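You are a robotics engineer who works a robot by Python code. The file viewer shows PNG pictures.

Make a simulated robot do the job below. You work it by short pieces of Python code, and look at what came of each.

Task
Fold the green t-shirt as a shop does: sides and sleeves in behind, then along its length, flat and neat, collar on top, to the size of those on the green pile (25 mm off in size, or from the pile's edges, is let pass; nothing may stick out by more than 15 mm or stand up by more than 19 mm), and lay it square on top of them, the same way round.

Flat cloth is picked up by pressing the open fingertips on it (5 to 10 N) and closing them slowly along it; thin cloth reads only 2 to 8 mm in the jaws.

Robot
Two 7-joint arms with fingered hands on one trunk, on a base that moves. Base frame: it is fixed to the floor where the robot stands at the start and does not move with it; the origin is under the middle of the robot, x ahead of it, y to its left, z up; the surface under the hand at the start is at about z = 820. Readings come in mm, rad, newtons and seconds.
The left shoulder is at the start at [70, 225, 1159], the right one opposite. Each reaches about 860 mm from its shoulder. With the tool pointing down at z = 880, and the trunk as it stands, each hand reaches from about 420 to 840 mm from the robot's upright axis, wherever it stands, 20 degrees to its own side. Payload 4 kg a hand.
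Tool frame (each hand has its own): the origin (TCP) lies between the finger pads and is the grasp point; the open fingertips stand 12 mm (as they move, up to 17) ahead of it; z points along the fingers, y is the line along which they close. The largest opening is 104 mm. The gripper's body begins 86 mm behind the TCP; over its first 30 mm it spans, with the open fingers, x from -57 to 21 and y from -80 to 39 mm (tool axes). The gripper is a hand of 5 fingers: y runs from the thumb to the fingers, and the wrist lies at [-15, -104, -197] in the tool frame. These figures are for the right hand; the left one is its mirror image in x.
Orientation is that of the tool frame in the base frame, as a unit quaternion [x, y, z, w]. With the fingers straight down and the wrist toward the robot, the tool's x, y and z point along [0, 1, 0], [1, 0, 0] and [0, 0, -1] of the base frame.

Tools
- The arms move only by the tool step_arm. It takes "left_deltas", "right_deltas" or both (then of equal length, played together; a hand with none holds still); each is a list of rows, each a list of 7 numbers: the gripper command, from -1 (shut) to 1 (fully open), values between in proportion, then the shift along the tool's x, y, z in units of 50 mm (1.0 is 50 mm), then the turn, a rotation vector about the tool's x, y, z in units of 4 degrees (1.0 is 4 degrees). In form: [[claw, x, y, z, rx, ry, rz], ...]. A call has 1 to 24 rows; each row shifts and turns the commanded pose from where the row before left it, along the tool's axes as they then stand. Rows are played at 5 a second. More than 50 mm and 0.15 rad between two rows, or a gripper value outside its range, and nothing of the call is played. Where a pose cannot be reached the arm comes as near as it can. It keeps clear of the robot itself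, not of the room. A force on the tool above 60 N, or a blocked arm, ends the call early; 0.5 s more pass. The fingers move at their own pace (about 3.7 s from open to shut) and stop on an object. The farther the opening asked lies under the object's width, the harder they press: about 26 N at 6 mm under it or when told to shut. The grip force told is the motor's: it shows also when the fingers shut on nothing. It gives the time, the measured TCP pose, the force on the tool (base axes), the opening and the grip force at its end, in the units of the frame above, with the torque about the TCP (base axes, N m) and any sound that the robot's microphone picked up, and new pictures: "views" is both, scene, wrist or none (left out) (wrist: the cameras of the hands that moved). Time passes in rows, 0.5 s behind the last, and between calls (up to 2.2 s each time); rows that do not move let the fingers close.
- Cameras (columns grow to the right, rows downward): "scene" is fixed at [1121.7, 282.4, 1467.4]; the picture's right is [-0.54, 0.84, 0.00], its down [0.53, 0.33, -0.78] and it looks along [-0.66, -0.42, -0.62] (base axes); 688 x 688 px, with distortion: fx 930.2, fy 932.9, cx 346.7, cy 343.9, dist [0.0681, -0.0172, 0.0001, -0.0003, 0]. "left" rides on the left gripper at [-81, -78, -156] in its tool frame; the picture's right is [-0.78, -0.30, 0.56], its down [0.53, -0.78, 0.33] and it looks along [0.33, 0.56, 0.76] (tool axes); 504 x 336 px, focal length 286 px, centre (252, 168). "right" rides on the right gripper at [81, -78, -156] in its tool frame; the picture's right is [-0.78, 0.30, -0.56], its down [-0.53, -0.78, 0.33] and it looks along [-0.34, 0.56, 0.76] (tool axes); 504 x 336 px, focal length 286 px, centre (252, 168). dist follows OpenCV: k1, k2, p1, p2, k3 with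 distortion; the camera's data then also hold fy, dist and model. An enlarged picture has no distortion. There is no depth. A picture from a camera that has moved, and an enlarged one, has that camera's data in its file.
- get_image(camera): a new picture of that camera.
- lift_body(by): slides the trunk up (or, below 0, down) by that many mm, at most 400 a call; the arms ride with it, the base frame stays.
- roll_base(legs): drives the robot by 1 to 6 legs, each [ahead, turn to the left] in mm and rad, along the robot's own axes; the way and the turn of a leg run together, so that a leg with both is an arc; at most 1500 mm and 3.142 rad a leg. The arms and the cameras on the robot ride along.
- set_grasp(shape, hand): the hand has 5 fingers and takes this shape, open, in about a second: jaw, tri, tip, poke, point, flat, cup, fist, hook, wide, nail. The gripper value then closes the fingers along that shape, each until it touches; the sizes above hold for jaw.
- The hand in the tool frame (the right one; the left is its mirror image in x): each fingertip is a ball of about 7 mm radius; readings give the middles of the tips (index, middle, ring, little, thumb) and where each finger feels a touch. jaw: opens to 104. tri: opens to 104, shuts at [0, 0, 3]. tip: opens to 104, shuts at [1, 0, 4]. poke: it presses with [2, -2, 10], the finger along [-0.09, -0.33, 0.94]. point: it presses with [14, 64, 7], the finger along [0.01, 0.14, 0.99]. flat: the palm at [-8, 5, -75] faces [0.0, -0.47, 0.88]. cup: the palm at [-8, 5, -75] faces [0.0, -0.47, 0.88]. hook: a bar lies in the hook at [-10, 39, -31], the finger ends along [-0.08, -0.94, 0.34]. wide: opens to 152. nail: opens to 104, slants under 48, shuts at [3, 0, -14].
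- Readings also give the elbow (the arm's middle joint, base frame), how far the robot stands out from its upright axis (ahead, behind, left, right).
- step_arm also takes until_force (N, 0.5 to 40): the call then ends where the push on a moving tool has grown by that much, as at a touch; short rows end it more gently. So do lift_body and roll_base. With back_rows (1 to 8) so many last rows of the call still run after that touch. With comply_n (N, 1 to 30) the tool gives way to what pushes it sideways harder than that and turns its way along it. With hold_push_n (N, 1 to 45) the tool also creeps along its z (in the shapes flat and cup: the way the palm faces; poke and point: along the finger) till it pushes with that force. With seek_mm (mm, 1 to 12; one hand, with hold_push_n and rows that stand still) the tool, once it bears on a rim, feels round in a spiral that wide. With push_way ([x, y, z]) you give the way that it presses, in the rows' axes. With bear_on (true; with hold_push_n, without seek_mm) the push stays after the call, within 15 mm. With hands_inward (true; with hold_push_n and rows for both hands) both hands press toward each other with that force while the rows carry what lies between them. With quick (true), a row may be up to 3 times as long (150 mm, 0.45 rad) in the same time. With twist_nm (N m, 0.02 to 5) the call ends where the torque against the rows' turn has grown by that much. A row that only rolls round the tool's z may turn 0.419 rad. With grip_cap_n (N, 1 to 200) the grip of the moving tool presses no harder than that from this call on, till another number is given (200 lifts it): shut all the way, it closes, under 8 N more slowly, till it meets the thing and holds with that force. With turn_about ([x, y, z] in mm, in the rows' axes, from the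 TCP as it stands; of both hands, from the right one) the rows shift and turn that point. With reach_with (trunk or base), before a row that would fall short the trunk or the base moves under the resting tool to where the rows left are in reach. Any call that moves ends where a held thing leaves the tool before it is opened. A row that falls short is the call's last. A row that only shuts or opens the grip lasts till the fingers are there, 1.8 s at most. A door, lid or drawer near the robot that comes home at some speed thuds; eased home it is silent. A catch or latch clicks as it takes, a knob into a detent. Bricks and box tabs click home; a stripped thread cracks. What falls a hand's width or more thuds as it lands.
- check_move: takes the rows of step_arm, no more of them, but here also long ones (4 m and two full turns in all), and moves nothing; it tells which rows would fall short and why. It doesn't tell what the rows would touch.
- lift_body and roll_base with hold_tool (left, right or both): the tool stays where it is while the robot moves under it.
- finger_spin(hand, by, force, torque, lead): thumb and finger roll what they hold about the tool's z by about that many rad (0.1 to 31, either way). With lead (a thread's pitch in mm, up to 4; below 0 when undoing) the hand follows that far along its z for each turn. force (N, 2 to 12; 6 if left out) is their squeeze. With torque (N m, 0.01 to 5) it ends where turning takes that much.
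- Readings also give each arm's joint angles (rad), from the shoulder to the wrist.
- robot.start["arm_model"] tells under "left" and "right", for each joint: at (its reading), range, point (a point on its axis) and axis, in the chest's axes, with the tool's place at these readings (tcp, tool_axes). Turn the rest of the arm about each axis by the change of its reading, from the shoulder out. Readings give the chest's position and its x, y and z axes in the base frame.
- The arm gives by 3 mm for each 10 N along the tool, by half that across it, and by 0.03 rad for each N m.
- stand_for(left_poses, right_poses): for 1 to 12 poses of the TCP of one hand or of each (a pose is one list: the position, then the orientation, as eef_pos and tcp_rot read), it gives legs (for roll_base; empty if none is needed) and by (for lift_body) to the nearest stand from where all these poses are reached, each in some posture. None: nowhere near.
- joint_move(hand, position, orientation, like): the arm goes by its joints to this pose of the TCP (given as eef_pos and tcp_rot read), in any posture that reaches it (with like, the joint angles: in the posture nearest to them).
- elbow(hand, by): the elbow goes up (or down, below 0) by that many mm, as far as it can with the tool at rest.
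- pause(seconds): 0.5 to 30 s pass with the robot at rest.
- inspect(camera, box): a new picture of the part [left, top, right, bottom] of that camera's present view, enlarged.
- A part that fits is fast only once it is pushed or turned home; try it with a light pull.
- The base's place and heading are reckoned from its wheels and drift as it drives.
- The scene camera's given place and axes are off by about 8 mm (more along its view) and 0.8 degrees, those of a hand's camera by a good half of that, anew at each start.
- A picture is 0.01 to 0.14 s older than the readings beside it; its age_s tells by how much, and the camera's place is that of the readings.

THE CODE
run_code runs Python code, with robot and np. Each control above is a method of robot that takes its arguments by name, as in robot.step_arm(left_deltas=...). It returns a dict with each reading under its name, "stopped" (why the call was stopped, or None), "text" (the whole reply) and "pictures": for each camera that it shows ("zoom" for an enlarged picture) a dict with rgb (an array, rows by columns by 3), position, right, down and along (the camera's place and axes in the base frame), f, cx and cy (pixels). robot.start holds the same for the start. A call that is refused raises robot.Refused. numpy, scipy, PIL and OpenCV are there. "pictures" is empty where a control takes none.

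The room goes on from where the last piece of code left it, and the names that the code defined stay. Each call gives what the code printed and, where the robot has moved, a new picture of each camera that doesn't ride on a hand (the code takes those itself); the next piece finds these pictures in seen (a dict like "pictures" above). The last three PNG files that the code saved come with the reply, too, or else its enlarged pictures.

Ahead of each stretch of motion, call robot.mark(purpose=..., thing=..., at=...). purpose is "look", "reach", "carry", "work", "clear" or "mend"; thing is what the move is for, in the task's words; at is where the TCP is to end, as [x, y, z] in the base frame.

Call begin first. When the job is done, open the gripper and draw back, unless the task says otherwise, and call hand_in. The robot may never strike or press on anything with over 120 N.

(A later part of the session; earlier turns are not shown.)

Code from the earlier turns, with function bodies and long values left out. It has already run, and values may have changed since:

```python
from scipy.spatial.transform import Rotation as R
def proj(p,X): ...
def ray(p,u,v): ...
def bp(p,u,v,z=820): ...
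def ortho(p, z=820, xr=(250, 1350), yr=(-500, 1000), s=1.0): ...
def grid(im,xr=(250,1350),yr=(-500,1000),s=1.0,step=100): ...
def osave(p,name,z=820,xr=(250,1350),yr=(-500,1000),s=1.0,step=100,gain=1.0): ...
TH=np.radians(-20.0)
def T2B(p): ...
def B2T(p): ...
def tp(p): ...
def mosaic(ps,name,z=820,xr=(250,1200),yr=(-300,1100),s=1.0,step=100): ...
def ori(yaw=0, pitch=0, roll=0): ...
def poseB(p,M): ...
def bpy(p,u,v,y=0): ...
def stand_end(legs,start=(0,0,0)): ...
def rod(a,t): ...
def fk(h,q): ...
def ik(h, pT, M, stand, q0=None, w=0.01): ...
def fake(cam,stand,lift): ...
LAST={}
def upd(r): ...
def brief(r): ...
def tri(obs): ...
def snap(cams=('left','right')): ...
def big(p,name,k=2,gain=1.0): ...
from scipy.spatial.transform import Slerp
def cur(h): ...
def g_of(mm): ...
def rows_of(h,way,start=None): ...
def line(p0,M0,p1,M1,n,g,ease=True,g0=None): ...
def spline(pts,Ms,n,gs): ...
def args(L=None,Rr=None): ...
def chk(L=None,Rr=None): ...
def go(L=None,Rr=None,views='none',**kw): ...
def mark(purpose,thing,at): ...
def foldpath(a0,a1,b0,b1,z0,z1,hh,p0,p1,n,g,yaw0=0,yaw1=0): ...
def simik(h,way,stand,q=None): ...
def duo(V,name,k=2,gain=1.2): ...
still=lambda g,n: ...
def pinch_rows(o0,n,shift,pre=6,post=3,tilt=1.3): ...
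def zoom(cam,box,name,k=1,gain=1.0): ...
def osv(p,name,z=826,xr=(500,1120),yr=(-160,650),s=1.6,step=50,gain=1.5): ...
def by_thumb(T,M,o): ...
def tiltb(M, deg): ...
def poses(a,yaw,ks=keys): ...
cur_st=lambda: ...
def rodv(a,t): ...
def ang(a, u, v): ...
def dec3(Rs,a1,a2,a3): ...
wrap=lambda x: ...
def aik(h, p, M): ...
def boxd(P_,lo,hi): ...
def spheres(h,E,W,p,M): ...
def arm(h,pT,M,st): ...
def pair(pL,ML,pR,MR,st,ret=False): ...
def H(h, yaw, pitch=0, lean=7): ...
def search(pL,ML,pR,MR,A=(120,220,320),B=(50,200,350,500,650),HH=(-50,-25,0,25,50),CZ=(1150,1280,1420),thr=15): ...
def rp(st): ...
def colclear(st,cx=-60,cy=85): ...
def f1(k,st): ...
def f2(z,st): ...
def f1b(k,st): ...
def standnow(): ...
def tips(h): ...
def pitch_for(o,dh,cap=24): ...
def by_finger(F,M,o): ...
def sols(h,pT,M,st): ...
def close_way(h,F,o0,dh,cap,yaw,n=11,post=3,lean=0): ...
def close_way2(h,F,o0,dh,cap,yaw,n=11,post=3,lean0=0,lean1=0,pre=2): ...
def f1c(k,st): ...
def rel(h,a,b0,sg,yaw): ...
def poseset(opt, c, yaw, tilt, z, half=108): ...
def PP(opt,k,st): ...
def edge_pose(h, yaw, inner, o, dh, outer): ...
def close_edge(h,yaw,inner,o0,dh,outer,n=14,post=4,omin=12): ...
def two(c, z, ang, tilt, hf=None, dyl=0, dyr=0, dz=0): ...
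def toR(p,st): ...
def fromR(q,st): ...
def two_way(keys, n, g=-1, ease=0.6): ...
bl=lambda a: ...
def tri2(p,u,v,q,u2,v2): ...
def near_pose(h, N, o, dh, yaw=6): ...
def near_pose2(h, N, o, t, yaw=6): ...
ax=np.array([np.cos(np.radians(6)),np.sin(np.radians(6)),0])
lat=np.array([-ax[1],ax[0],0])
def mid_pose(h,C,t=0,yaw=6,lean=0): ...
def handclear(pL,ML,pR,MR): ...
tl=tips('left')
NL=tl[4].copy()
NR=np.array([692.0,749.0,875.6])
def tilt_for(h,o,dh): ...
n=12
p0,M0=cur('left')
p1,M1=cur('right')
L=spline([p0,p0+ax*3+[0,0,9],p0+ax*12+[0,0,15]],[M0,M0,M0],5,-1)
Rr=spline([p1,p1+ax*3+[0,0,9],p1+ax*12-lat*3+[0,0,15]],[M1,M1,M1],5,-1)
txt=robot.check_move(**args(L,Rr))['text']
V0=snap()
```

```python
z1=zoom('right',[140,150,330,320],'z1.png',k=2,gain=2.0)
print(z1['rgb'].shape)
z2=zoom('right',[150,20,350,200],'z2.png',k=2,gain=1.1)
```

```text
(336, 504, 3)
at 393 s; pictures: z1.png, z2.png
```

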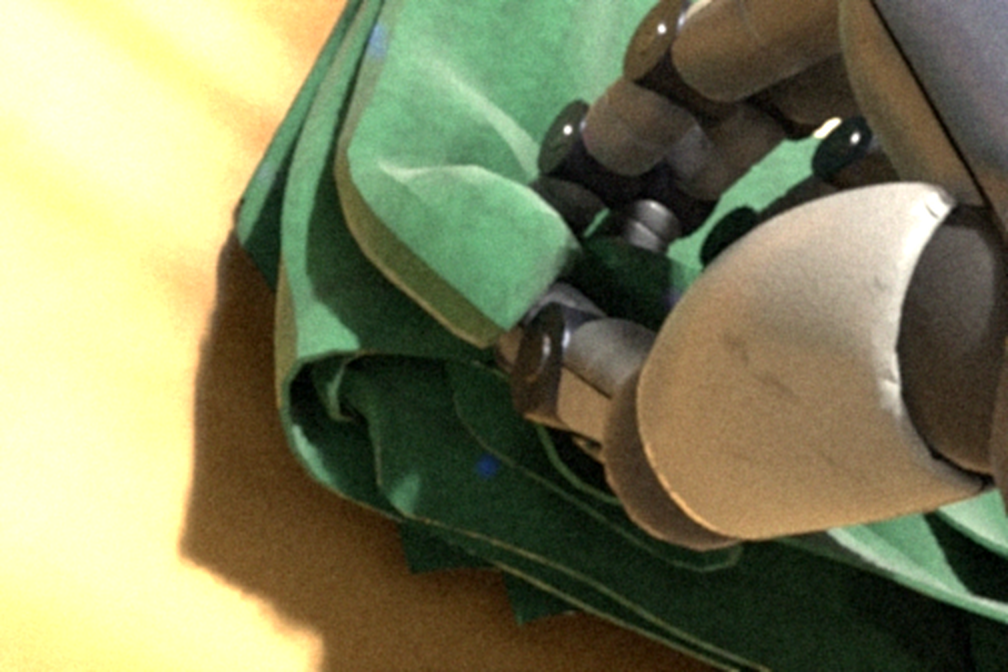

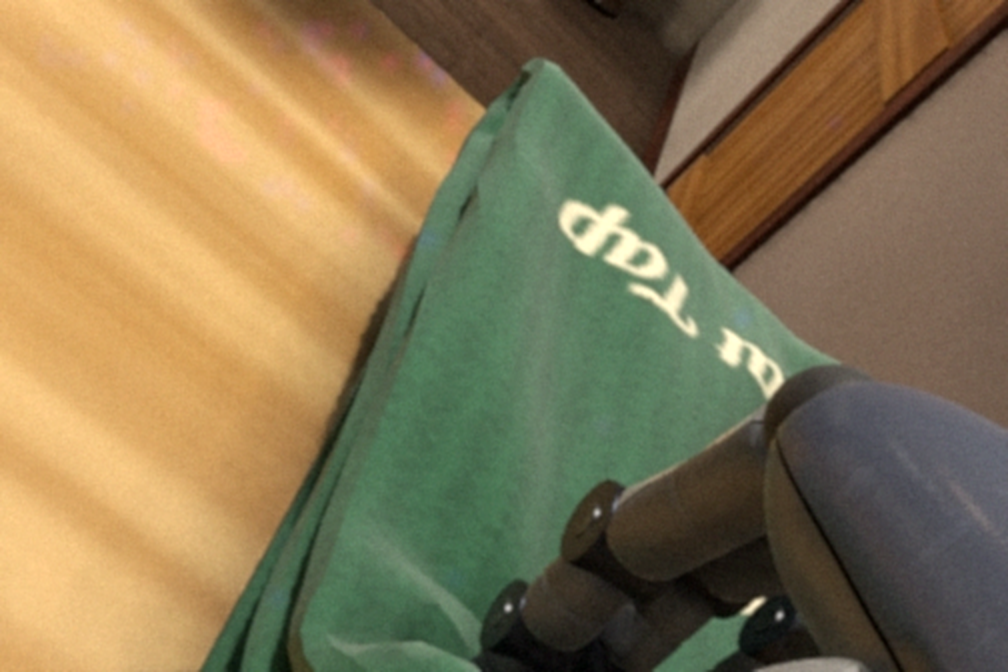

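```python
pL,ML=cur('left'); pR,MR=cur('right')
print(ax,lat)
axv=np.r_[ax[:2],0]; latv=np.r_[lat[:2],0]
qL=pL+15*axv+1*latv; qR=pR+15*axv-5*latv
L=line(pL,ML,qL,ML,6,-1); Rr=line(pR,MR,qR,MR,6,-1)
chk(L,Rr)
mark('work','green t-shirt: draw the collar half over the hem',qL)
r=go(L,Rr)
V1=snap(); duo(V1,'v1.png',k=1.9,gain=1.3)
z1=zoom('right',[140,150,330,320],'z1.png',k=2,gain=2.0)
osv(V1['left'],'ol.png',z=875,xr=(560,820),yr=(660,1040),s=2.5,step=20,gain=1.3)
```

```text
[0.99 0.1  0.  ] [-0.1   0.99  0.  ]
every row is in reach
left fingertips at the last pose, as now bent (base frame): [[996.0, 655.0, 884.0], [997.0, 672.0, 885.0], [998.0, 689.0, 887.0], [1004.0, 702.0, 900.0], [984.0, 664.0, 888.0]]
right fingertips at the last pose, as now bent (base frame): [[928.0, 448.0, 890.0], [931.0, 463.0, 889.0], [941.0, 478.0, 892.0], [945.0, 493.0, 904.0], [946.0, 448.0, 888.0]]
t=395.0 stop=None
 left: [702.4 961.1 888.5] F=[-2.3  0.4  2. ] open=4.0 grip=12.2 q=[1.299, 0.424, -1.377, 1.391, 1.161, -1.037, 0.274]
 right: [730.5 744.8 890.6] F=[0.6 0.7 1.3] open=11.1 grip=11.5 q=[1.22, 0.543, -1.283, 1.182, 2.115, -1.763, -1.763]
at 395 s; pictures: scene, v1.png, z1.png, ol.png
```

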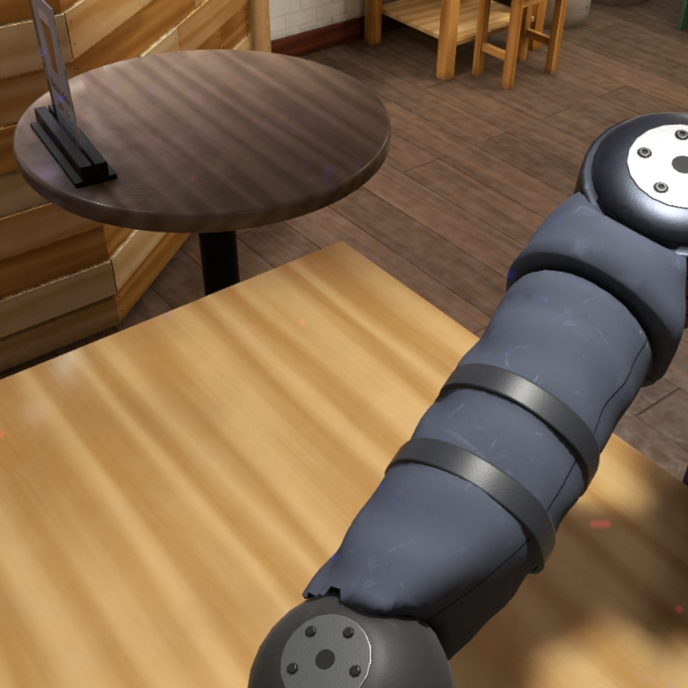

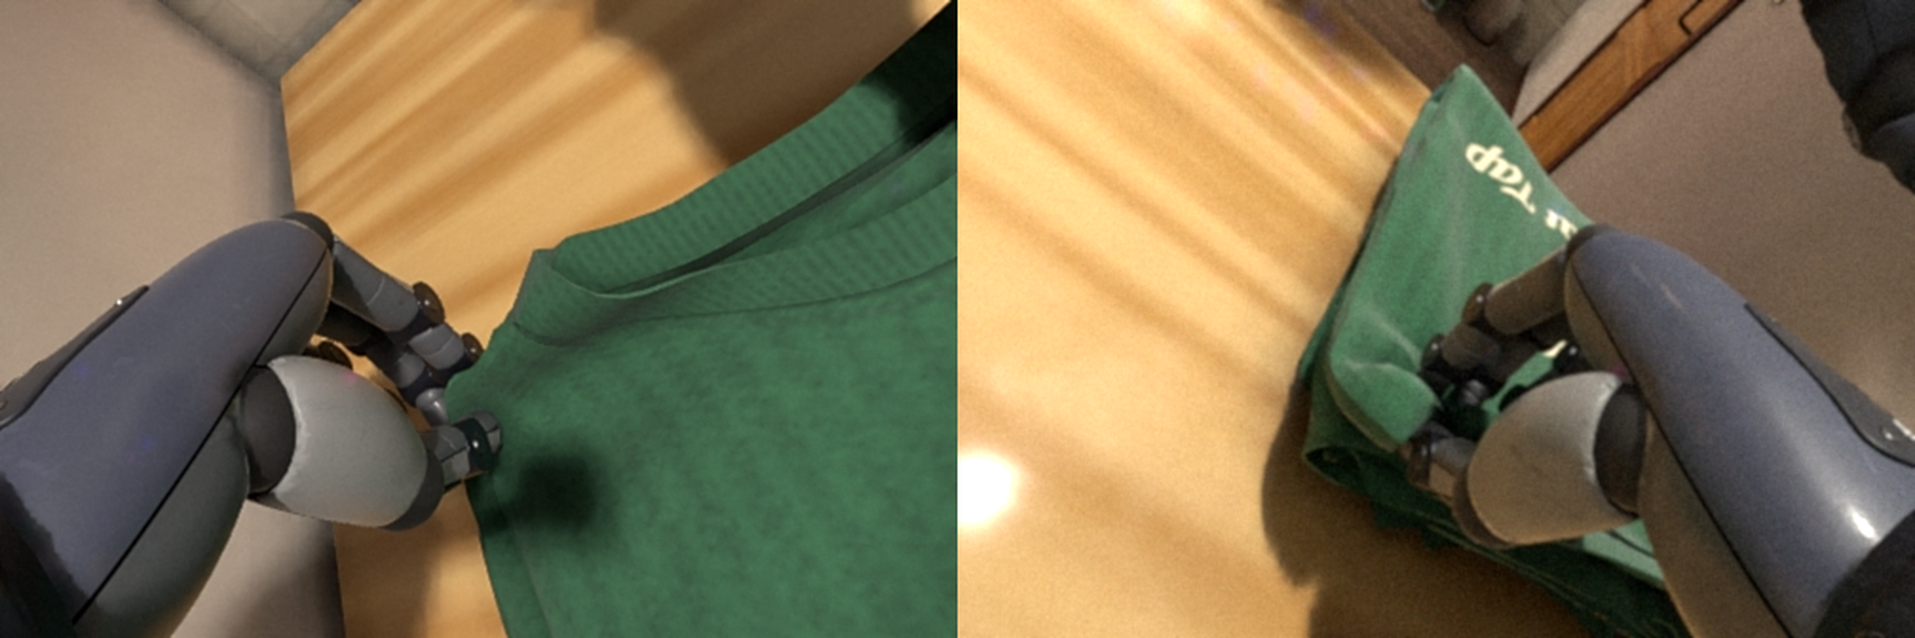

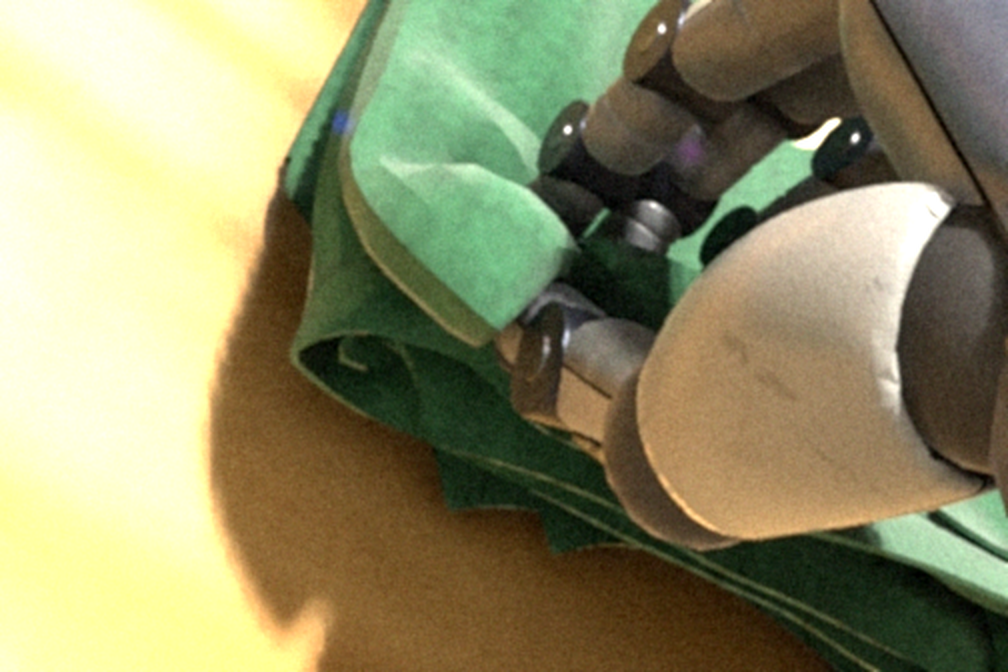

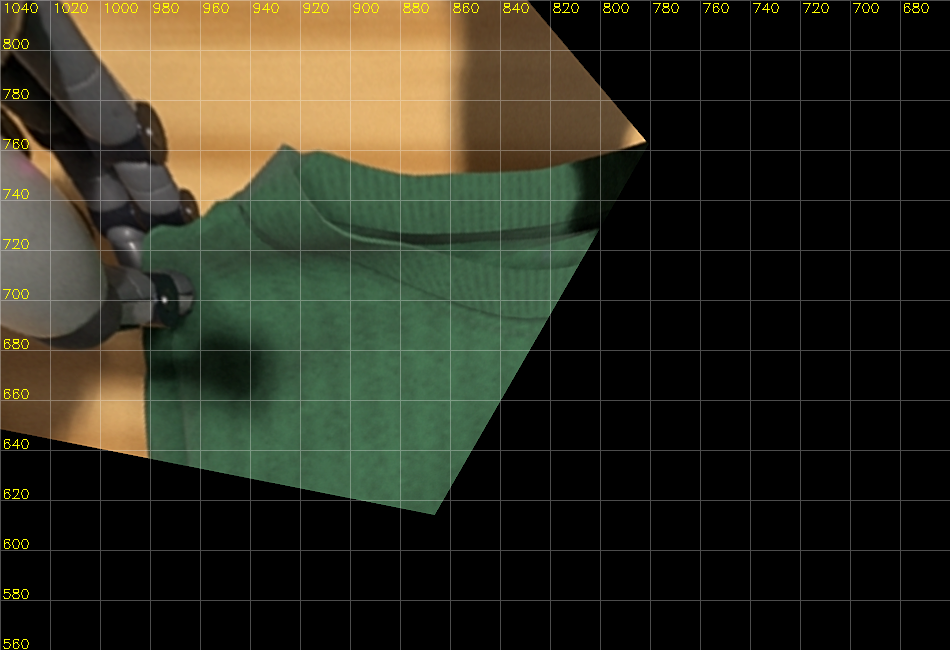

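```python
osv(V1['right'],'or.png',z=858,xr=(620,820),yr=(660,900),s=3.5,step=20,gain=2.0)
osv(V0['right'],'or0.png',z=858,xr=(620,820),yr=(660,900),s=3.5,step=20,gain=2.0)
for z in (850,858,865): print(z,np.round(B2T(bp(z1,295,352,z)),1), np.round(B2T(bp(z1,548,552,z)),1), np.round(B2T(bp(z1,448,510,z)),1))
for z in (878,885,890): print(z,np.round(B2T(bp(z1,350,190,z)),1),np.round(B2T(bp(z1,470,345,z)),1))
z2=zoom('right',[150,10,350,190],'z2.png',k=2,gain=1.1)
for z in (870,878,885): print(z,np.round(B2T(bp(V1['right'],266,35,z)),1),np.round(B2T(bp(V0['right'],259,36,z)),1))
```

```text
850 [770.1 796.1 850. ] [785.2 933.3 850. ] [789.8 875.6 850. ]
858 [773.8 790.6 858. ] [788.2 921.5 858. ] [792.6 866.5 858. ]
865 [777.  785.8 865. ] [790.8 911.1 865. ] [795.1 858.5 865. ]
878 [719.4 785.6 878. ] [746.3 853.9 878. ]
885 [725.6 780.4 885. ] [751.3 845.4 885. ]
890 [730.1 776.6 890. ] [754.8 839.3 890. ]
870 [384. 682. 870.] [392.5 678.1 870. ]
878 [408.2 681.6 878. ] [415.3 678.1 878. ]
885 [429.3 681.4 885. ] [435.3 678.2 885. ]
at 395 s; pictures: or.png, or0.png, z2.png
```

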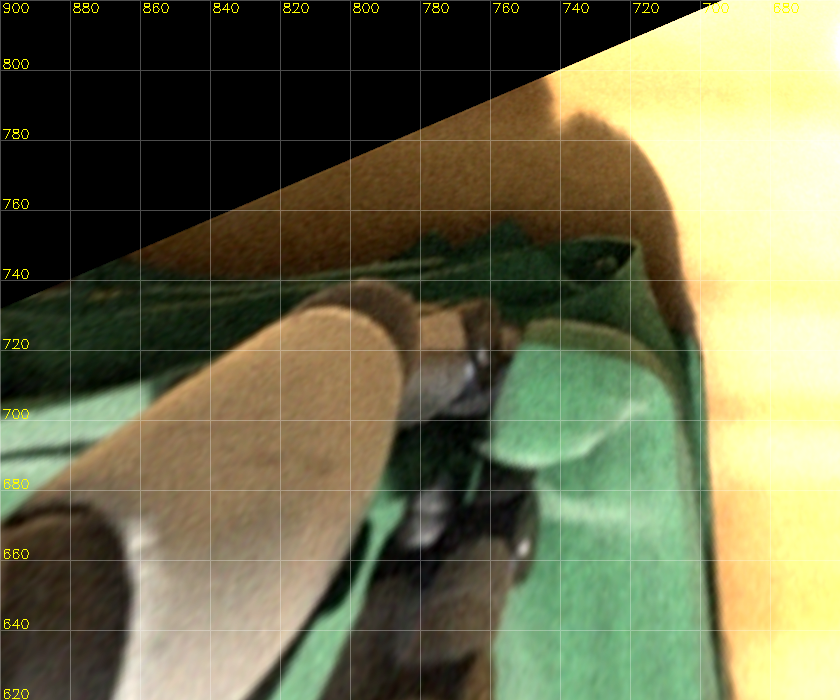

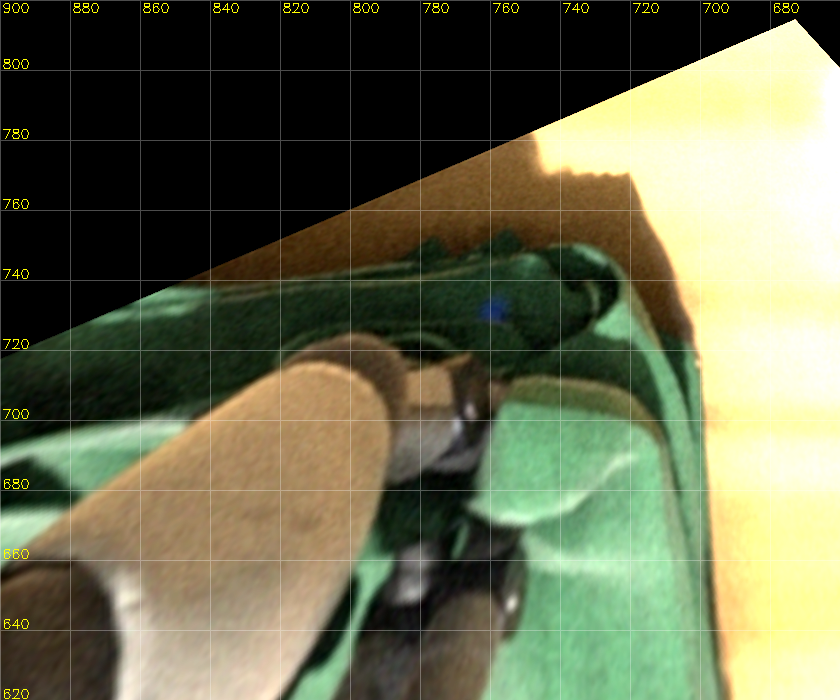

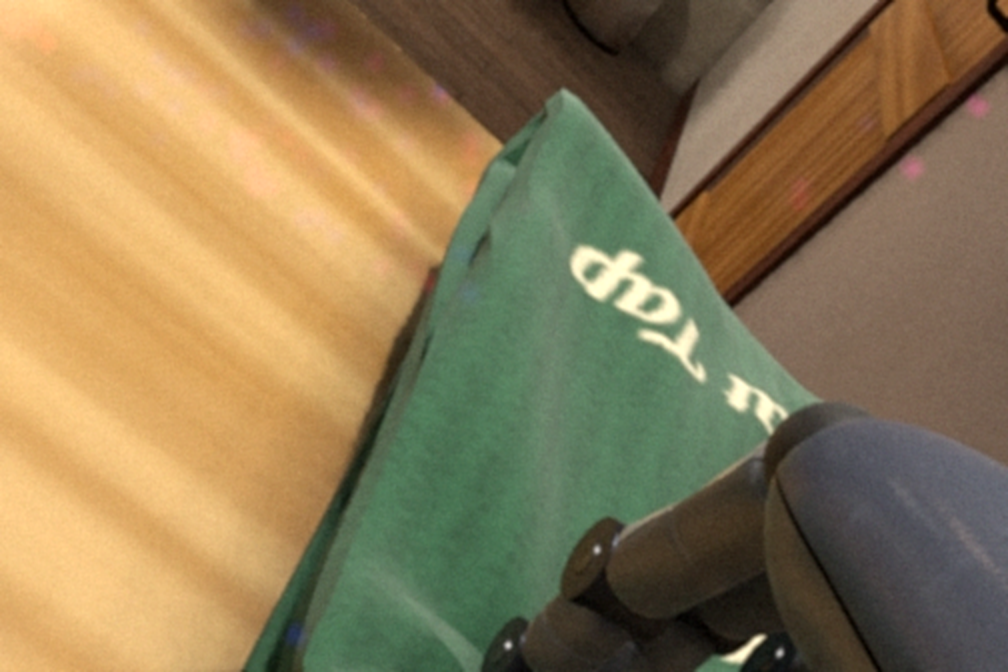

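```python
pL,ML=cur('left'); pR,MR=cur('right')
NL0=pL+ML@np.array([0,-10,2.9]); NR0=pR+MR@np.array([0,12.8,3.4])
print(NL0,NR0)
# s: along the stroke, z of tip centre, opening, tilt
keysL=[(0,887.0,6,3.0),(0,885.5,12,2),(1,884,17,1),(3,883,22,0),(7,882.5,24,-1),(12,882,24,-2),(18,882,24,-2),(24,882,24,-2),(29,884,24,-2),(32,890,25,-2),(33,900,28,-2),(31,913,31,-1),(26,927,34,0),(19,939,37,0),(13,947,40,0)]
keysR=[(0,889.0,13,11.5),(0,887,17,9),(1,885,21,6),(3,883.5,25,3.5),(8,882.5,26,1),(14,882,26,0),(21,882,26,-1),(28,882,26,-1),(34,884,26,-1),(37,890,27,-1),(38,900,29,-1),(36,913,32,0),(31,927,35,0),(24,939,38,0),(18,947,40,0)]
L=[];Rr=[]
for (s,z,o,t) in keysL:
    N=NL0+s*axv; N[2]=z; p,M=near_pose2('left',N,o,t); L.append((p,M,g_of(o)))
for (s,z,o,t) in keysR:
    N=NR0+s*axv-0.1*s*latv; N[2]=z; p,M=near_pose2('right',N,o,t); Rr.append((p,M,g_of(o)))
print(np.round([x[0] for x in L],1)); print(np.round([x[0] for x in Rr],1))
chk(L,Rr)
```

```text
[692.34 960.07 886.22] [717.36 743.37 890.25]
[[703.4 961.2 889.3]
 [706.4 961.5 887.9]
 [709.8 961.9 886.6]
 [714.2 962.4 885.9]
 [719.1 962.9 885.7]
 [724.  963.4 885.6]
 [730.  964.  885.6]
 [736.  964.7 885.6]
 [741.  965.2 887.6]
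 [744.4 965.5 893.6]
 [746.9 965.8 903.7]
 [746.5 965.8 916.3]
 [743.1 965.4 929.9]
 [737.6 964.8 941.9]
 [733.1 964.4 949.9]]
[[731.5 744.9 889.6]
 [733.4 745.1 887.9]
 [736.3 745.3 886.5]
 [740.2 745.5 885.7]
 [745.6 745.5 885.5]
 [751.6 745.6 885.4]
 [758.6 745.6 885.8]
 [765.6 745.6 885.8]
 [771.7 745.7 887.8]
 [775.2 745.7 893.8]
 [777.2 745.8 903.8]
 [776.7 746.  916.4]
 [773.2 746.1 930.4]
 [767.6 746.2 942.4]
 [762.6 746.3 950.4]]
every row is in reach
left fingertips at the last pose, as now bent (base frame): [[1026.0, 647.0, 946.0], [1027.0, 665.0, 947.0], [1028.0, 682.0, 949.0], [1034.0, 695.0, 962.0], [1014.0, 657.0, 949.0]]
right fingertips at the last pose, as now bent (base frame): [[959.0, 438.0, 947.0], [962.0, 454.0, 946.0], [971.0, 469.0, 950.0], [973.0, 484.0, 962.0], [977.0, 439.0, 949.0]]
at 395 s; pictures: scene
```

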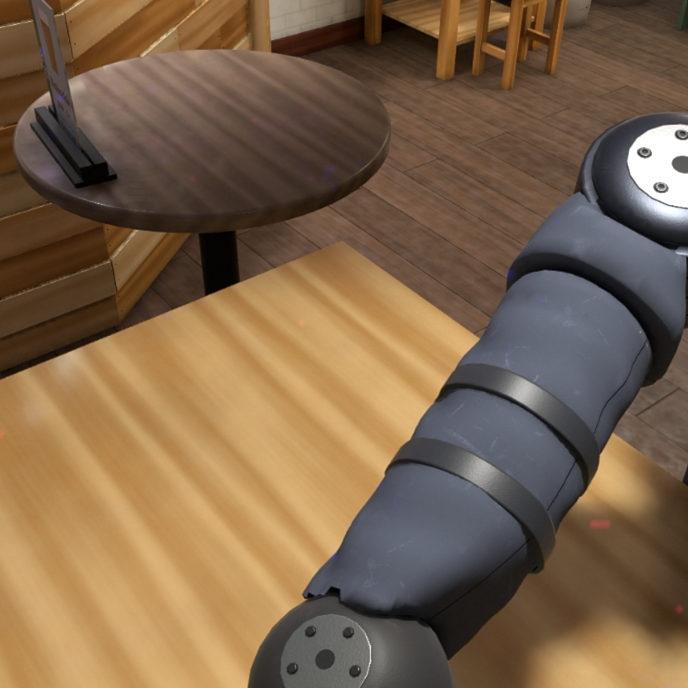

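```python
mark('clear','green t-shirt: let the shoulders go',L[-1][0])
r=go(L,Rr)
V2=snap(); duo(V2,'v2.png',k=1.9,gain=1.3)
osv(V2['left'],'ol.png',z=875,xr=(560,820),yr=(660,1040),s=2.5,step=20,gain=1.3)
osv(V2['right'],'or.png',z=870,xr=(360,820),yr=(640,1040),s=2.2,step=20,gain=1.5)
```

```text
t=398.5 stop=None
 left: [733.2 964.5 949.9] F=[-1.4  0.  -1.8] open=38.9 grip=0.1 q=[1.388, 0.375, -1.335, 1.332, 1.21, -1.056, 0.255]
 right: [763.3 746.  950.3] F=[1.2 0.6 1.5] open=39.0 grip=0.0 q=[1.374, 0.586, -1.29, 1.297, 2.011, -1.782, -1.653]
at 399 s; pictures: scene, v2.png, ol.png, or.png
```

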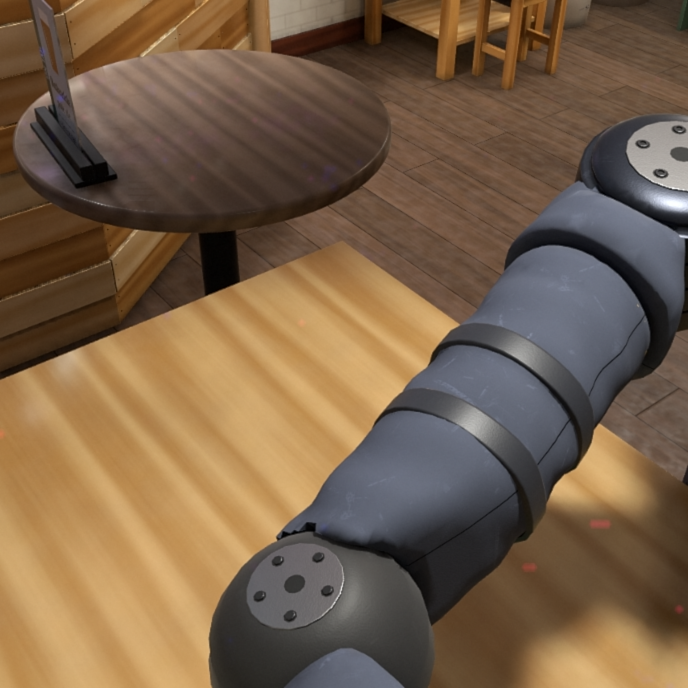

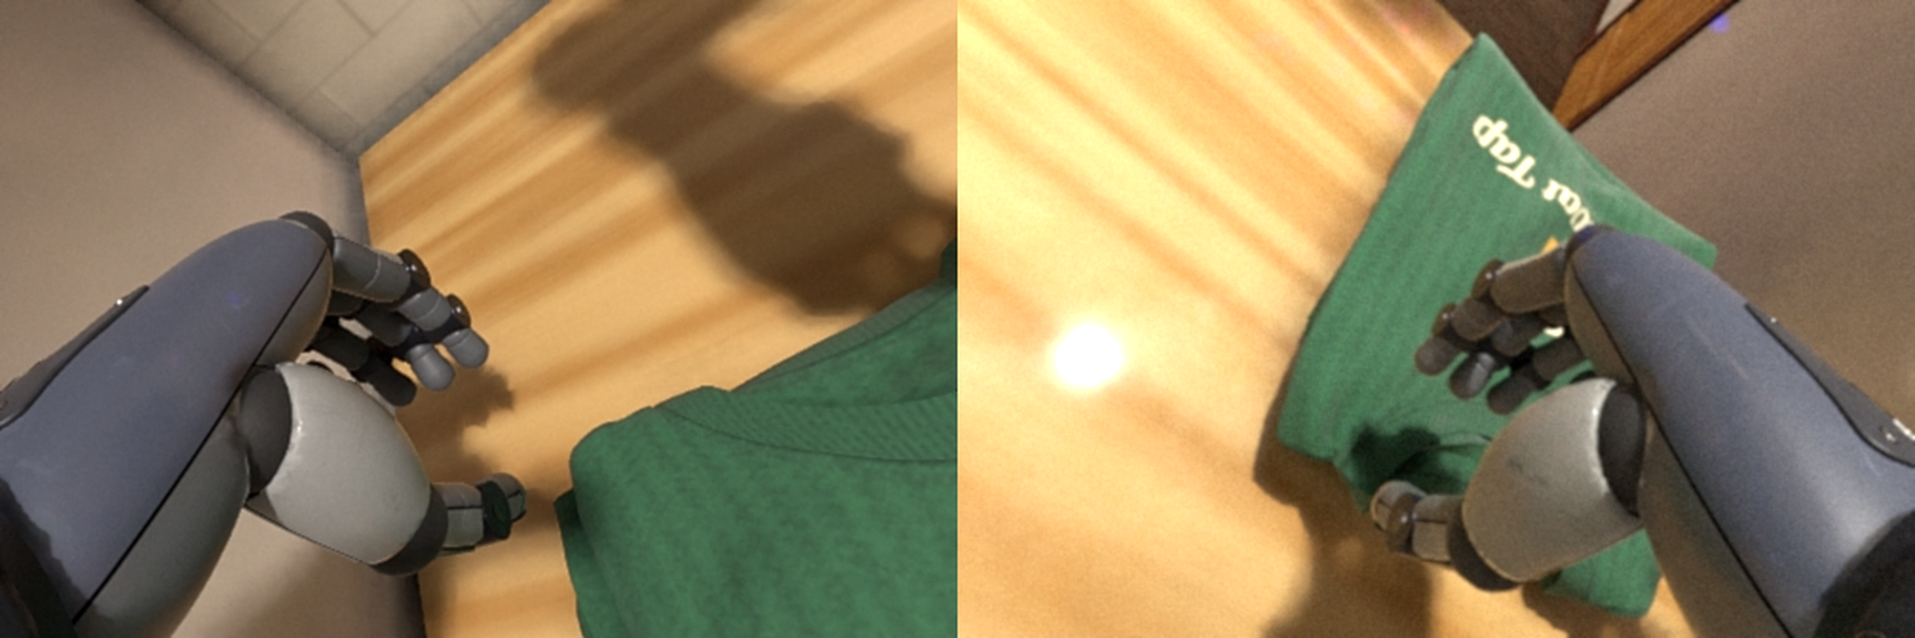

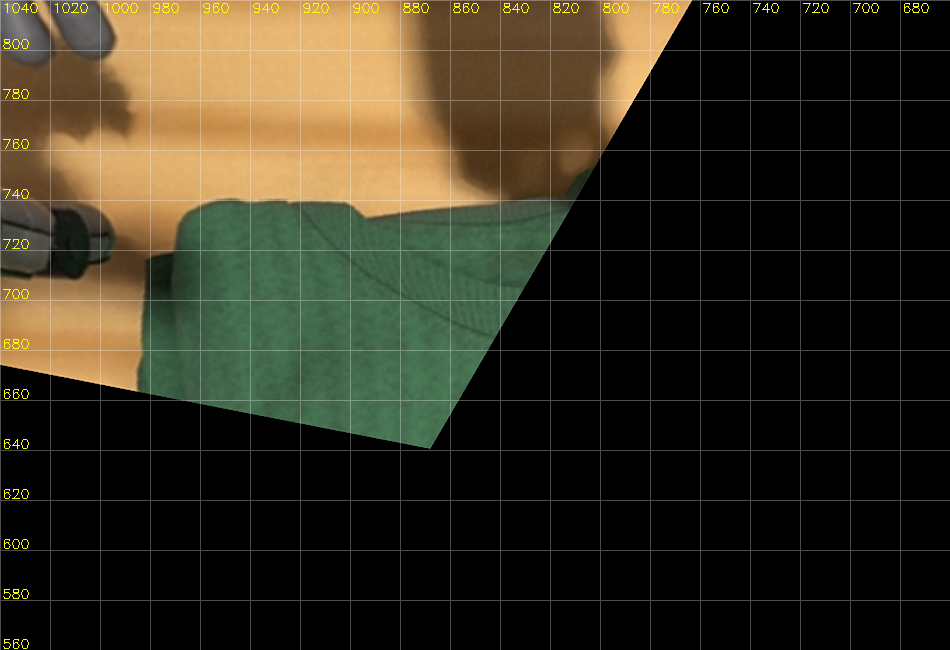

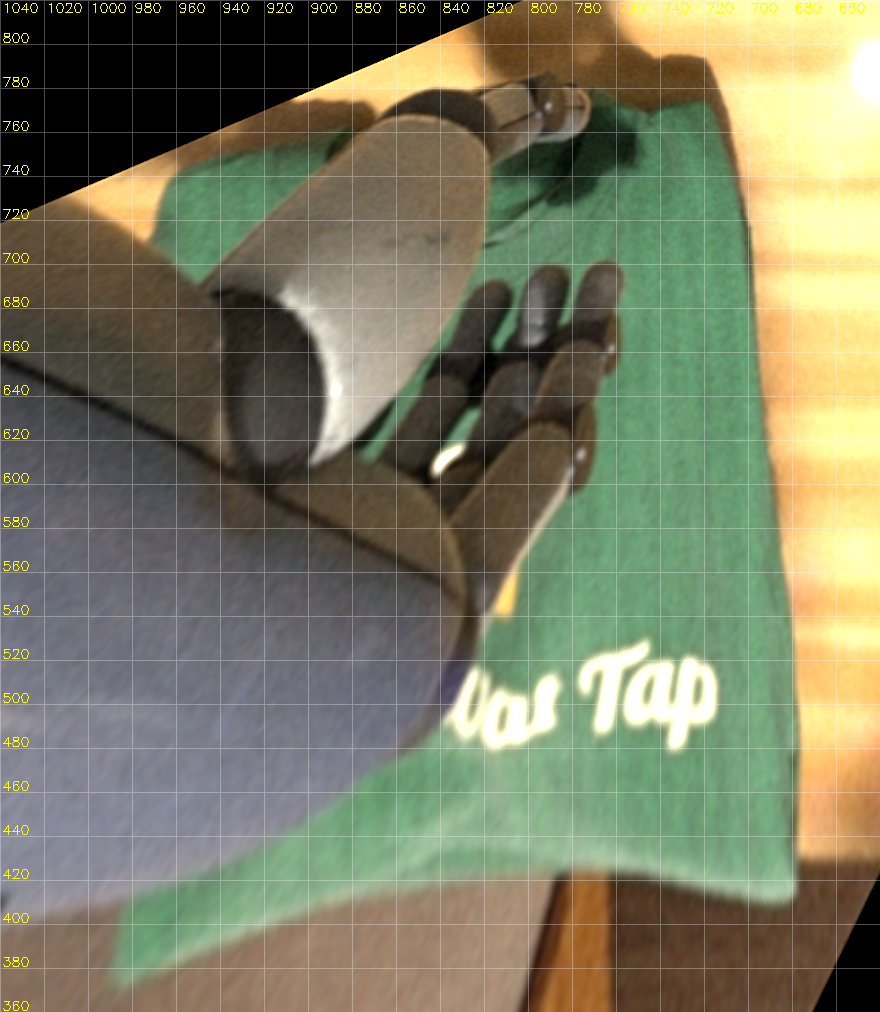

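```python
z1=zoom('left',[280,110,504,330],'z1.png',k=2,gain=1.6)
z2=zoom('right',[160,190,380,336],'z2.png',k=2,gain=1.6)
z3=zoom('right',[230,5,420,150],'z3.png',k=2,gain=1.1)
print(B2T(V2['left']['position']),B2T(V2['right']['position']))
```

```text
[ 664.12  876.07 1106.1 ] [ 849.02  673.6  1107.2 ]
at 399 s; pictures: z1.png, z2.png, z3.png
```

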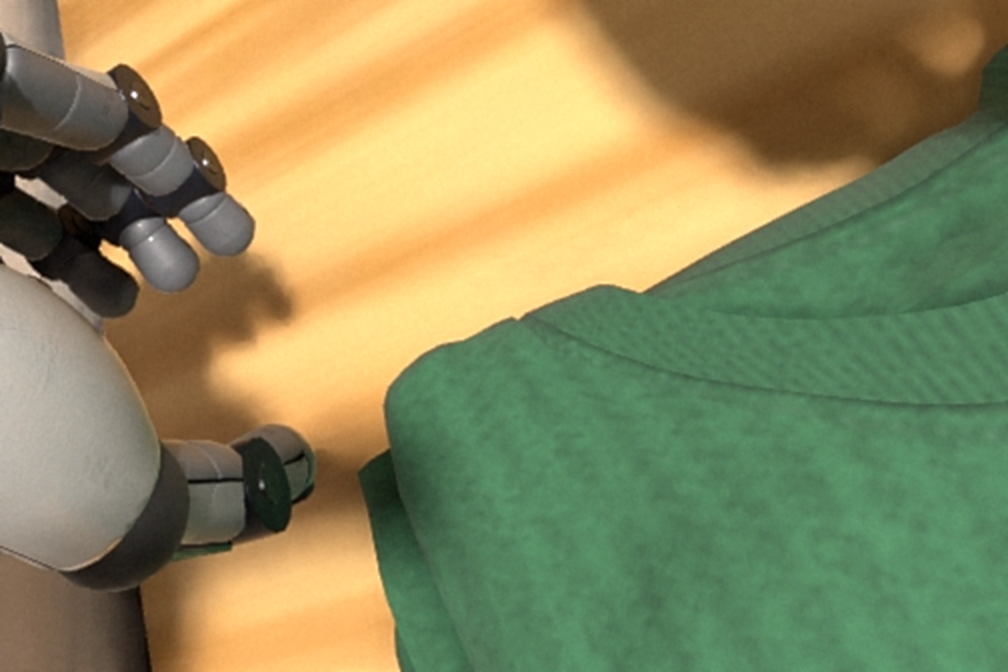

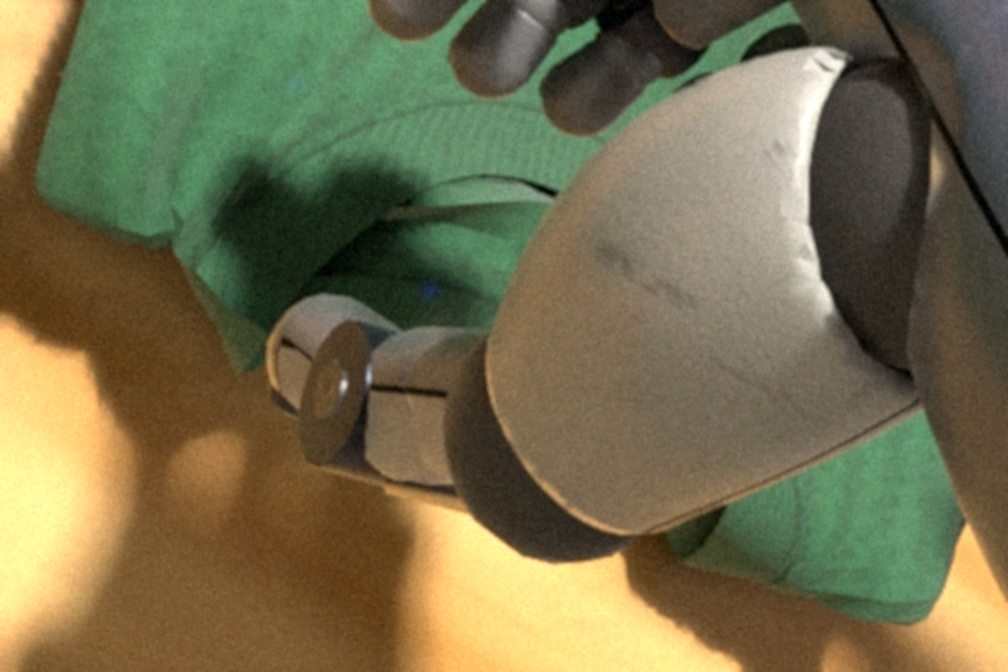

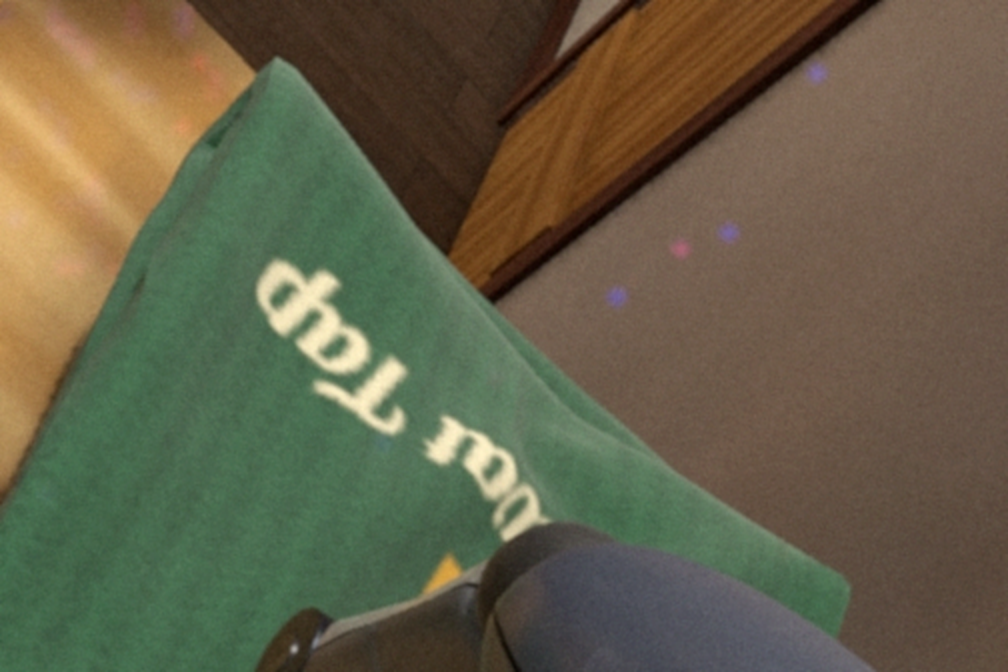

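```python
print('seam',tri2(z1,520,320,z2,778,583))
print('tip',tri2(z1,605,286,z2,700,555), tri2(z1,605,286,z2,672,548))
print('corner',tri2(z1,400,378,z2,925,615))
for z in (850,858,865,872):
    print(z,'Rsh',np.round(B2T(bp(z2,42,195,z)),0),'Rseam',np.round(B2T(bp(z2,175,243,z)),0),'Rtip',np.round(B2T(bp(z2,243,373,z)),0),'Ltip',np.round(B2T(bp(z2,675,553,z)),0),'Lsh',np.round(B2T(bp(z2,925,618,z)),0),'Lhem',np.round(B2T(bp(z1,360,467,z)),0))
for z in (870,876,882):
    print(z,'fold R',np.round(B2T(bp(z3,279,59,z)),0),'mid',np.round(B2T(bp(z3,520,335,z)),0),'fold L',np.round(B2T(bp(z3,848,585,z)),0))
print(tri([(V1['right'],266,35),(z3,279,59)]))
print(standnow())
```

```text
seam (array([ 738.2,  879.8, 1027.4]), [80.2, 80.2])
tip (array([ 739.2,  868.9, 1017. ]), [80.3, 80.3]) (array([ 739.4,  867.6, 1012. ]), [80.8, 80.8])
corner (array([ 735.5,  892.5, 1048.4]), [78.3, 78.3])
850 Rsh [794. 751. 850.] Rseam [782. 811. 850.] Rtip [811. 864. 850.] Ltip [ 775. 1191.  850.] Lsh [ 711. 1555.  850.] Lhem [606. 940. 850.]
858 Rsh [796. 748. 858.] Rseam [784. 807. 858.] Rtip [812. 858. 858.] Ltip [ 778. 1175.  858.] Lsh [ 716. 1527.  858.] Lhem [608. 938. 858.]
865 Rsh [797. 746. 865.] Rseam [786. 803. 865.] Rtip [813. 853. 865.] Ltip [ 780. 1161.  865.] Lsh [ 719. 1503.  865.] Lhem [609. 936. 865.]
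872 Rsh [799. 744. 872.] Rseam [788. 800. 872.] Rtip [814. 848. 872.] Ltip [ 782. 1147.  872.] Lsh [ 723. 1479.  872.] Lhem [611. 935. 872.]
870 fold R [288. 780. 870.] mid [ 295. 1128.  870.] fold L [  20. 2047.  870.]
876 fold R [302. 777. 876.] mid [ 309. 1116.  876.] fold L [  41. 2012.  876.]
882 fold R [316. 775. 882.] mid [ 323. 1105.  882.] fold L [  62. 1977.  882.]
(array([673.6, 693.3, 999.1]), [34.9, 34.9])
(291.5, 478.2, 46.2, 1166.5)
at 399 s; pictures: none, as the robot has not moved
```

```python
def t2(p,u,v,q,u2,v2): return tri2(p,u/2,v/2,q,u2/2,v2/2)
def b2(p,u,v,z): return np.round(B2T(bp(p,u/2,v/2,z)),0)
print('seam',t2(z1,520,320,z2,778,583))
print('tip',t2(z1,605,286,z2,700,555), t2(z1,605,286,z2,672,548))
print('corner',t2(z1,400,378,z2,925,615))
for z in (850,858,865,872):
    print(z,'Rsh',b2(z2,42,195,z),'Rseam',b2(z2,175,243,z),'Rtip',b2(z2,243,373,z),'Ltip',b2(z2,675,553,z),'Lsh',b2(z2,925,618,z),'Lhem',b2(z1,360,467,z))
for z in (870,876,882):
    print(z,'fold R',b2(z3,279,59,z),'mid',b2(z3,520,335,z),'fold L',b2(z3,848,585,z))
print(tri([(V1['right'],266,35),(z3,279/2,59/2)]))
```

```text
seam (array([746.4, 929.3, 852.8]), [0.9, 0.9])
tip (array([749. , 905.5, 848.4]), [2.8, 2.8]) (array([749.9, 905.1, 840.7]), [0.9, 0.9])
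corner (array([738.3, 963.6, 869. ]), [0.0, 0.0])
850 Rsh [768. 724. 850.] Rseam [761. 752. 850.] Rtip [775. 779. 850.] Ltip [754. 899. 850.] Lsh [730. 987. 850.] Lhem [723. 992. 850.]
858 Rsh [770. 722. 858.] Rseam [763. 750. 858.] Rtip [777. 775. 858.] Ltip [757. 892. 858.] Lsh [734. 977. 858.] Lhem [722. 988. 858.]
865 Rsh [772. 721. 865.] Rseam [766. 748. 865.] Rtip [779. 772. 865.] Ltip [760. 886. 865.] Lsh [737. 969. 865.] Lhem [720. 985. 865.]
872 Rsh [775. 719. 872.] Rseam [768. 746. 872.] Rtip [781. 770. 872.] Ltip [763. 880. 872.] Lsh [740. 960. 872.] Lhem [718. 982. 872.]
870 fold R [414. 680. 870.] mid [425. 802. 870.] fold L [375. 987. 870.]
876 fold R [425. 680. 876.] mid [435. 799. 876.] fold L [387. 979. 876.]
882 fold R [436. 679. 882.] mid [446. 796. 882.] fold L [399. 971. 882.]
(array([460.7, 680. , 895.4]), [0.9, 0.9])
at 399 s; pictures: none, as the robot has not moved
```

```python
st=standnow()
def fp(a_off,z,t=0,lb=945,rb=718):
    CL=np.array([398+a_off,lb+0.105*a_off,z]); CR=np.array([424+a_off,rb+0.105*a_off,z])
    pl,Ml=mid_pose('left',CL,t); pr,Mr=mid_pose('right',CR,t)
    return pl,Ml,pr,Mr
for back in (0,60,120,180,240):
    s=(st[0]-back*np.cos(np.radians(st[2])),st[1]-back*np.sin(np.radians(st[2])),st[2],st[3])
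    print(back,[np.round(pair(*fp(*x),s),0) for x in [(10,875,15),(0,875,0),(0,875,-20),(-40,930,0),(-40,930,-30),(-45,875,-30),(-45,875,0),(60,960,0)]])
pl,Ml,pr,Mr=fp(10,900,15)
pL,ML=cur('left'); pR,MR=cur('right')
L=line(pL,ML,pl,Ml,12,g_of(50)); Rr=line(pR,MR,pr,Mr,12,g_of(50))
chk(L,Rr)
```

```text
0 [np.float64(93.0), np.float64(101.0), np.float64(91.0), np.float64(84.0), np.float64(37.0), np.float64(33.0), np.float64(85.0), np.float64(97.0)]
60 [np.float64(100.0), np.float64(101.0), np.float64(101.0), np.float64(101.0), np.float64(84.0), np.float64(81.0), np.float64(101.0), np.float64(97.0)]
120 [np.float64(100.0), np.float64(101.0), np.float64(101.0), np.float64(101.0), np.float64(88.0), np.float64(86.0), np.float64(101.0), np.float64(97.0)]
180 [np.float64(100.0), np.float64(101.0), np.float64(99.0), np.float64(101.0), np.float64(89.0), np.float64(87.0), np.float64(101.0), np.float64(97.0)]
240 [np.float64(89.0), np.float64(95.0), np.float64(93.0), np.float64(96.0), np.float64(86.0), np.float64(84.0), np.float64(94.0), np.float64(96.0)]
every row is in reach
left fingertips at the last pose, as now bent (base frame): [[730.0, 737.0, 894.0], [734.0, 753.0, 894.0], [740.0, 769.0, 897.0], [749.0, 783.0, 909.0], [680.0, 755.0, 909.0]]
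right fingertips at the last pose, as now bent (base frame): [[626.0, 529.0, 908.0], [631.0, 545.0, 908.0], [636.0, 560.0, 912.0], [641.0, 576.0, 924.0], [680.0, 522.0, 894.0]]
at 399 s; pictures: scene
```

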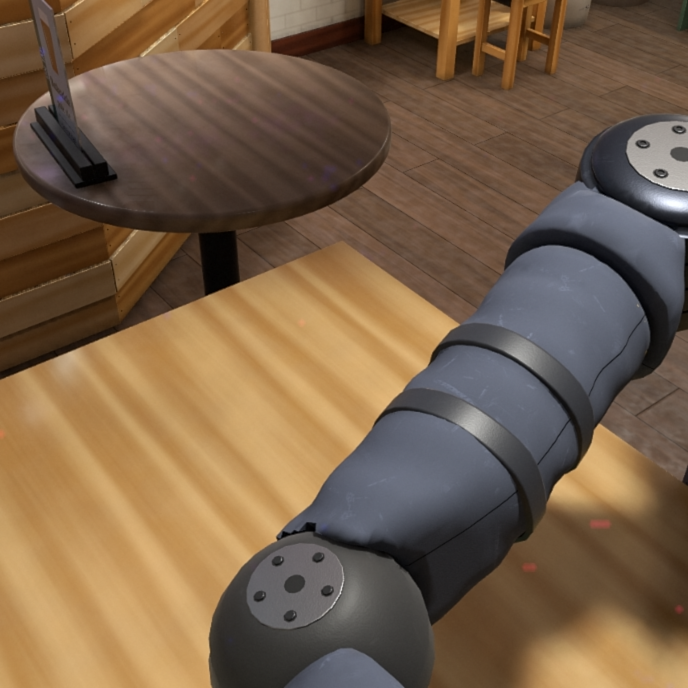

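```python
print(LAST['robot x, y, heading'],TH,LAST['chest position'],B2T(LAST['chest position']),standnow())
print(LAST['text'][-1200:])
```

```text
[437.5, 349.6, 0.457] -0.3490658503988659 [440.7, 354.3, 1166.5] [ 292.94  483.66 1166.5 ] (291.5, 478.2, 46.2, 1166.5)
 0.002, 0.002]
left_wrist_force: [-1.3, 0.5, -1.8]
left_wrist_torque: [0.14, -0.37, -0.31]
left_opening: 38.9
left_gripper_force: 0.1
left_shape: jaw
left_fingertips: [[-6.4, 27.0, 3.8], [11.4, 26.7, 4.0], [27.3, 28.0, 1.3], [42.9, 30.3, -12.5], [0.0, -28.1, 3.2]]
left_joint angles: [1.388, 0.375, -1.335, 1.332, 1.21, -1.056, 0.255]
left_elbow: [636.0, 816.0, 1114.0]
right_eef_pos: [972.4, 439.9, 950.3]
right_tcp_rot: [-0.616, 0.787, -0.003, 0.0]
right_wrist_force: [1.3, 0.2, 1.5]
right_wrist_torque: [0.02, -0.02, -0.08]
right_opening: 39.0
right_gripper_force: 0.0
right_shape: jaw
right_fingertips: [[6.4, 26.6, 4.0], [-11.2, 26.9, 3.3], [-27.0, 26.7, 0.6], [-43.0, 28.6, -11.9], [-0.5, -28.2, 2.6]]
right_joint angles: [1.374, 0.586, -1.29, 1.297, 2.011, -1.782, -1.653]
right_elbow: [929.0, 159.0, 1116.0]
left joints allow a turn about the tool's z of: [1.047, -2.094]
right joints allow a turn about the tool's z of: [4.363, -1.571]
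trunk travel left (down, up): [-662.0, 278.0]
robot x, y, heading: [437.5, 349.6, 0.457]
stands out: [720.0, 270.0, 400.0, 470.0]
chest position: [440.7, 354.3, 1166.5]
chest axes: [[0.8964, 0.4433, -0.0001], [-0.4433, 0.8964, 0.0001], [0.0001, 0.0, 1.0]]
at 399 s; pictures: none, as the robot has not moved
```

```python
pL,ML=cur('left'); pR,MR=cur('right')
pl,Ml,pr,Mr=fp(6,935,6)
L=spline([pL,(pL+pl)/2+np.array([0,0,22]),pl],[ML,Slerp([0,1],R.from_matrix([ML,Ml]))(0.5).as_matrix(),Ml],13,g_of(44))
Rr=spline([pR,(pR+pr)/2+np.array([0,0,22]),pr],[MR,Slerp([0,1],R.from_matrix([MR,Mr]))(0.5).as_matrix(),Mr],13,g_of(44))
t=robot.check_move(**args(L,Rr))['text']; print(t)
if t.startswith('every row'):
    mark('reach','green t-shirt: the fold\'s corners',pl)
    r=go(L,Rr)
    V3=snap(); duo(V3,'v3.png',k=1.9,gain=1.2)
    osv(V3['left'],'ol.png',z=870,xr=(320,820),yr=(640,1040),s=2.0,step=20,gain=1.3)
    osv(V3['right'],'or.png',z=870,xr=(320,560),yr=(640,1040),s=2.5,step=20,gain=1.4)
```

```text
every row is in reach
left fingertips at the last pose, as now bent (base frame): [[727.0, 738.0, 933.0], [731.0, 754.0, 933.0], [737.0, 770.0, 936.0], [744.0, 784.0, 948.0], [676.0, 757.0, 940.0]]
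right fingertips at the last pose, as now bent (base frame): [[622.0, 530.0, 938.0], [626.0, 546.0, 938.0], [631.0, 562.0, 942.0], [634.0, 577.0, 955.0], [677.0, 522.0, 933.0]]
t=401.7 stop=None
 left: [404.6 945.  939.8] F=[-1.  -1.9 -0.3] open=42.5 grip=0.1 q=[1.244, 1.344, -1.288, 2.299, 1.358, -1.072, 0.272]
 right: [429.  719.4 939.4] F=[1.7 1.6 0.2] open=42.8 grip=0.0 q=[1.264, 0.328, -1.408, 2.023, 1.878, -1.213, -0.838]
at 402 s; pictures: scene, v3.png, ol.png, or.png
```

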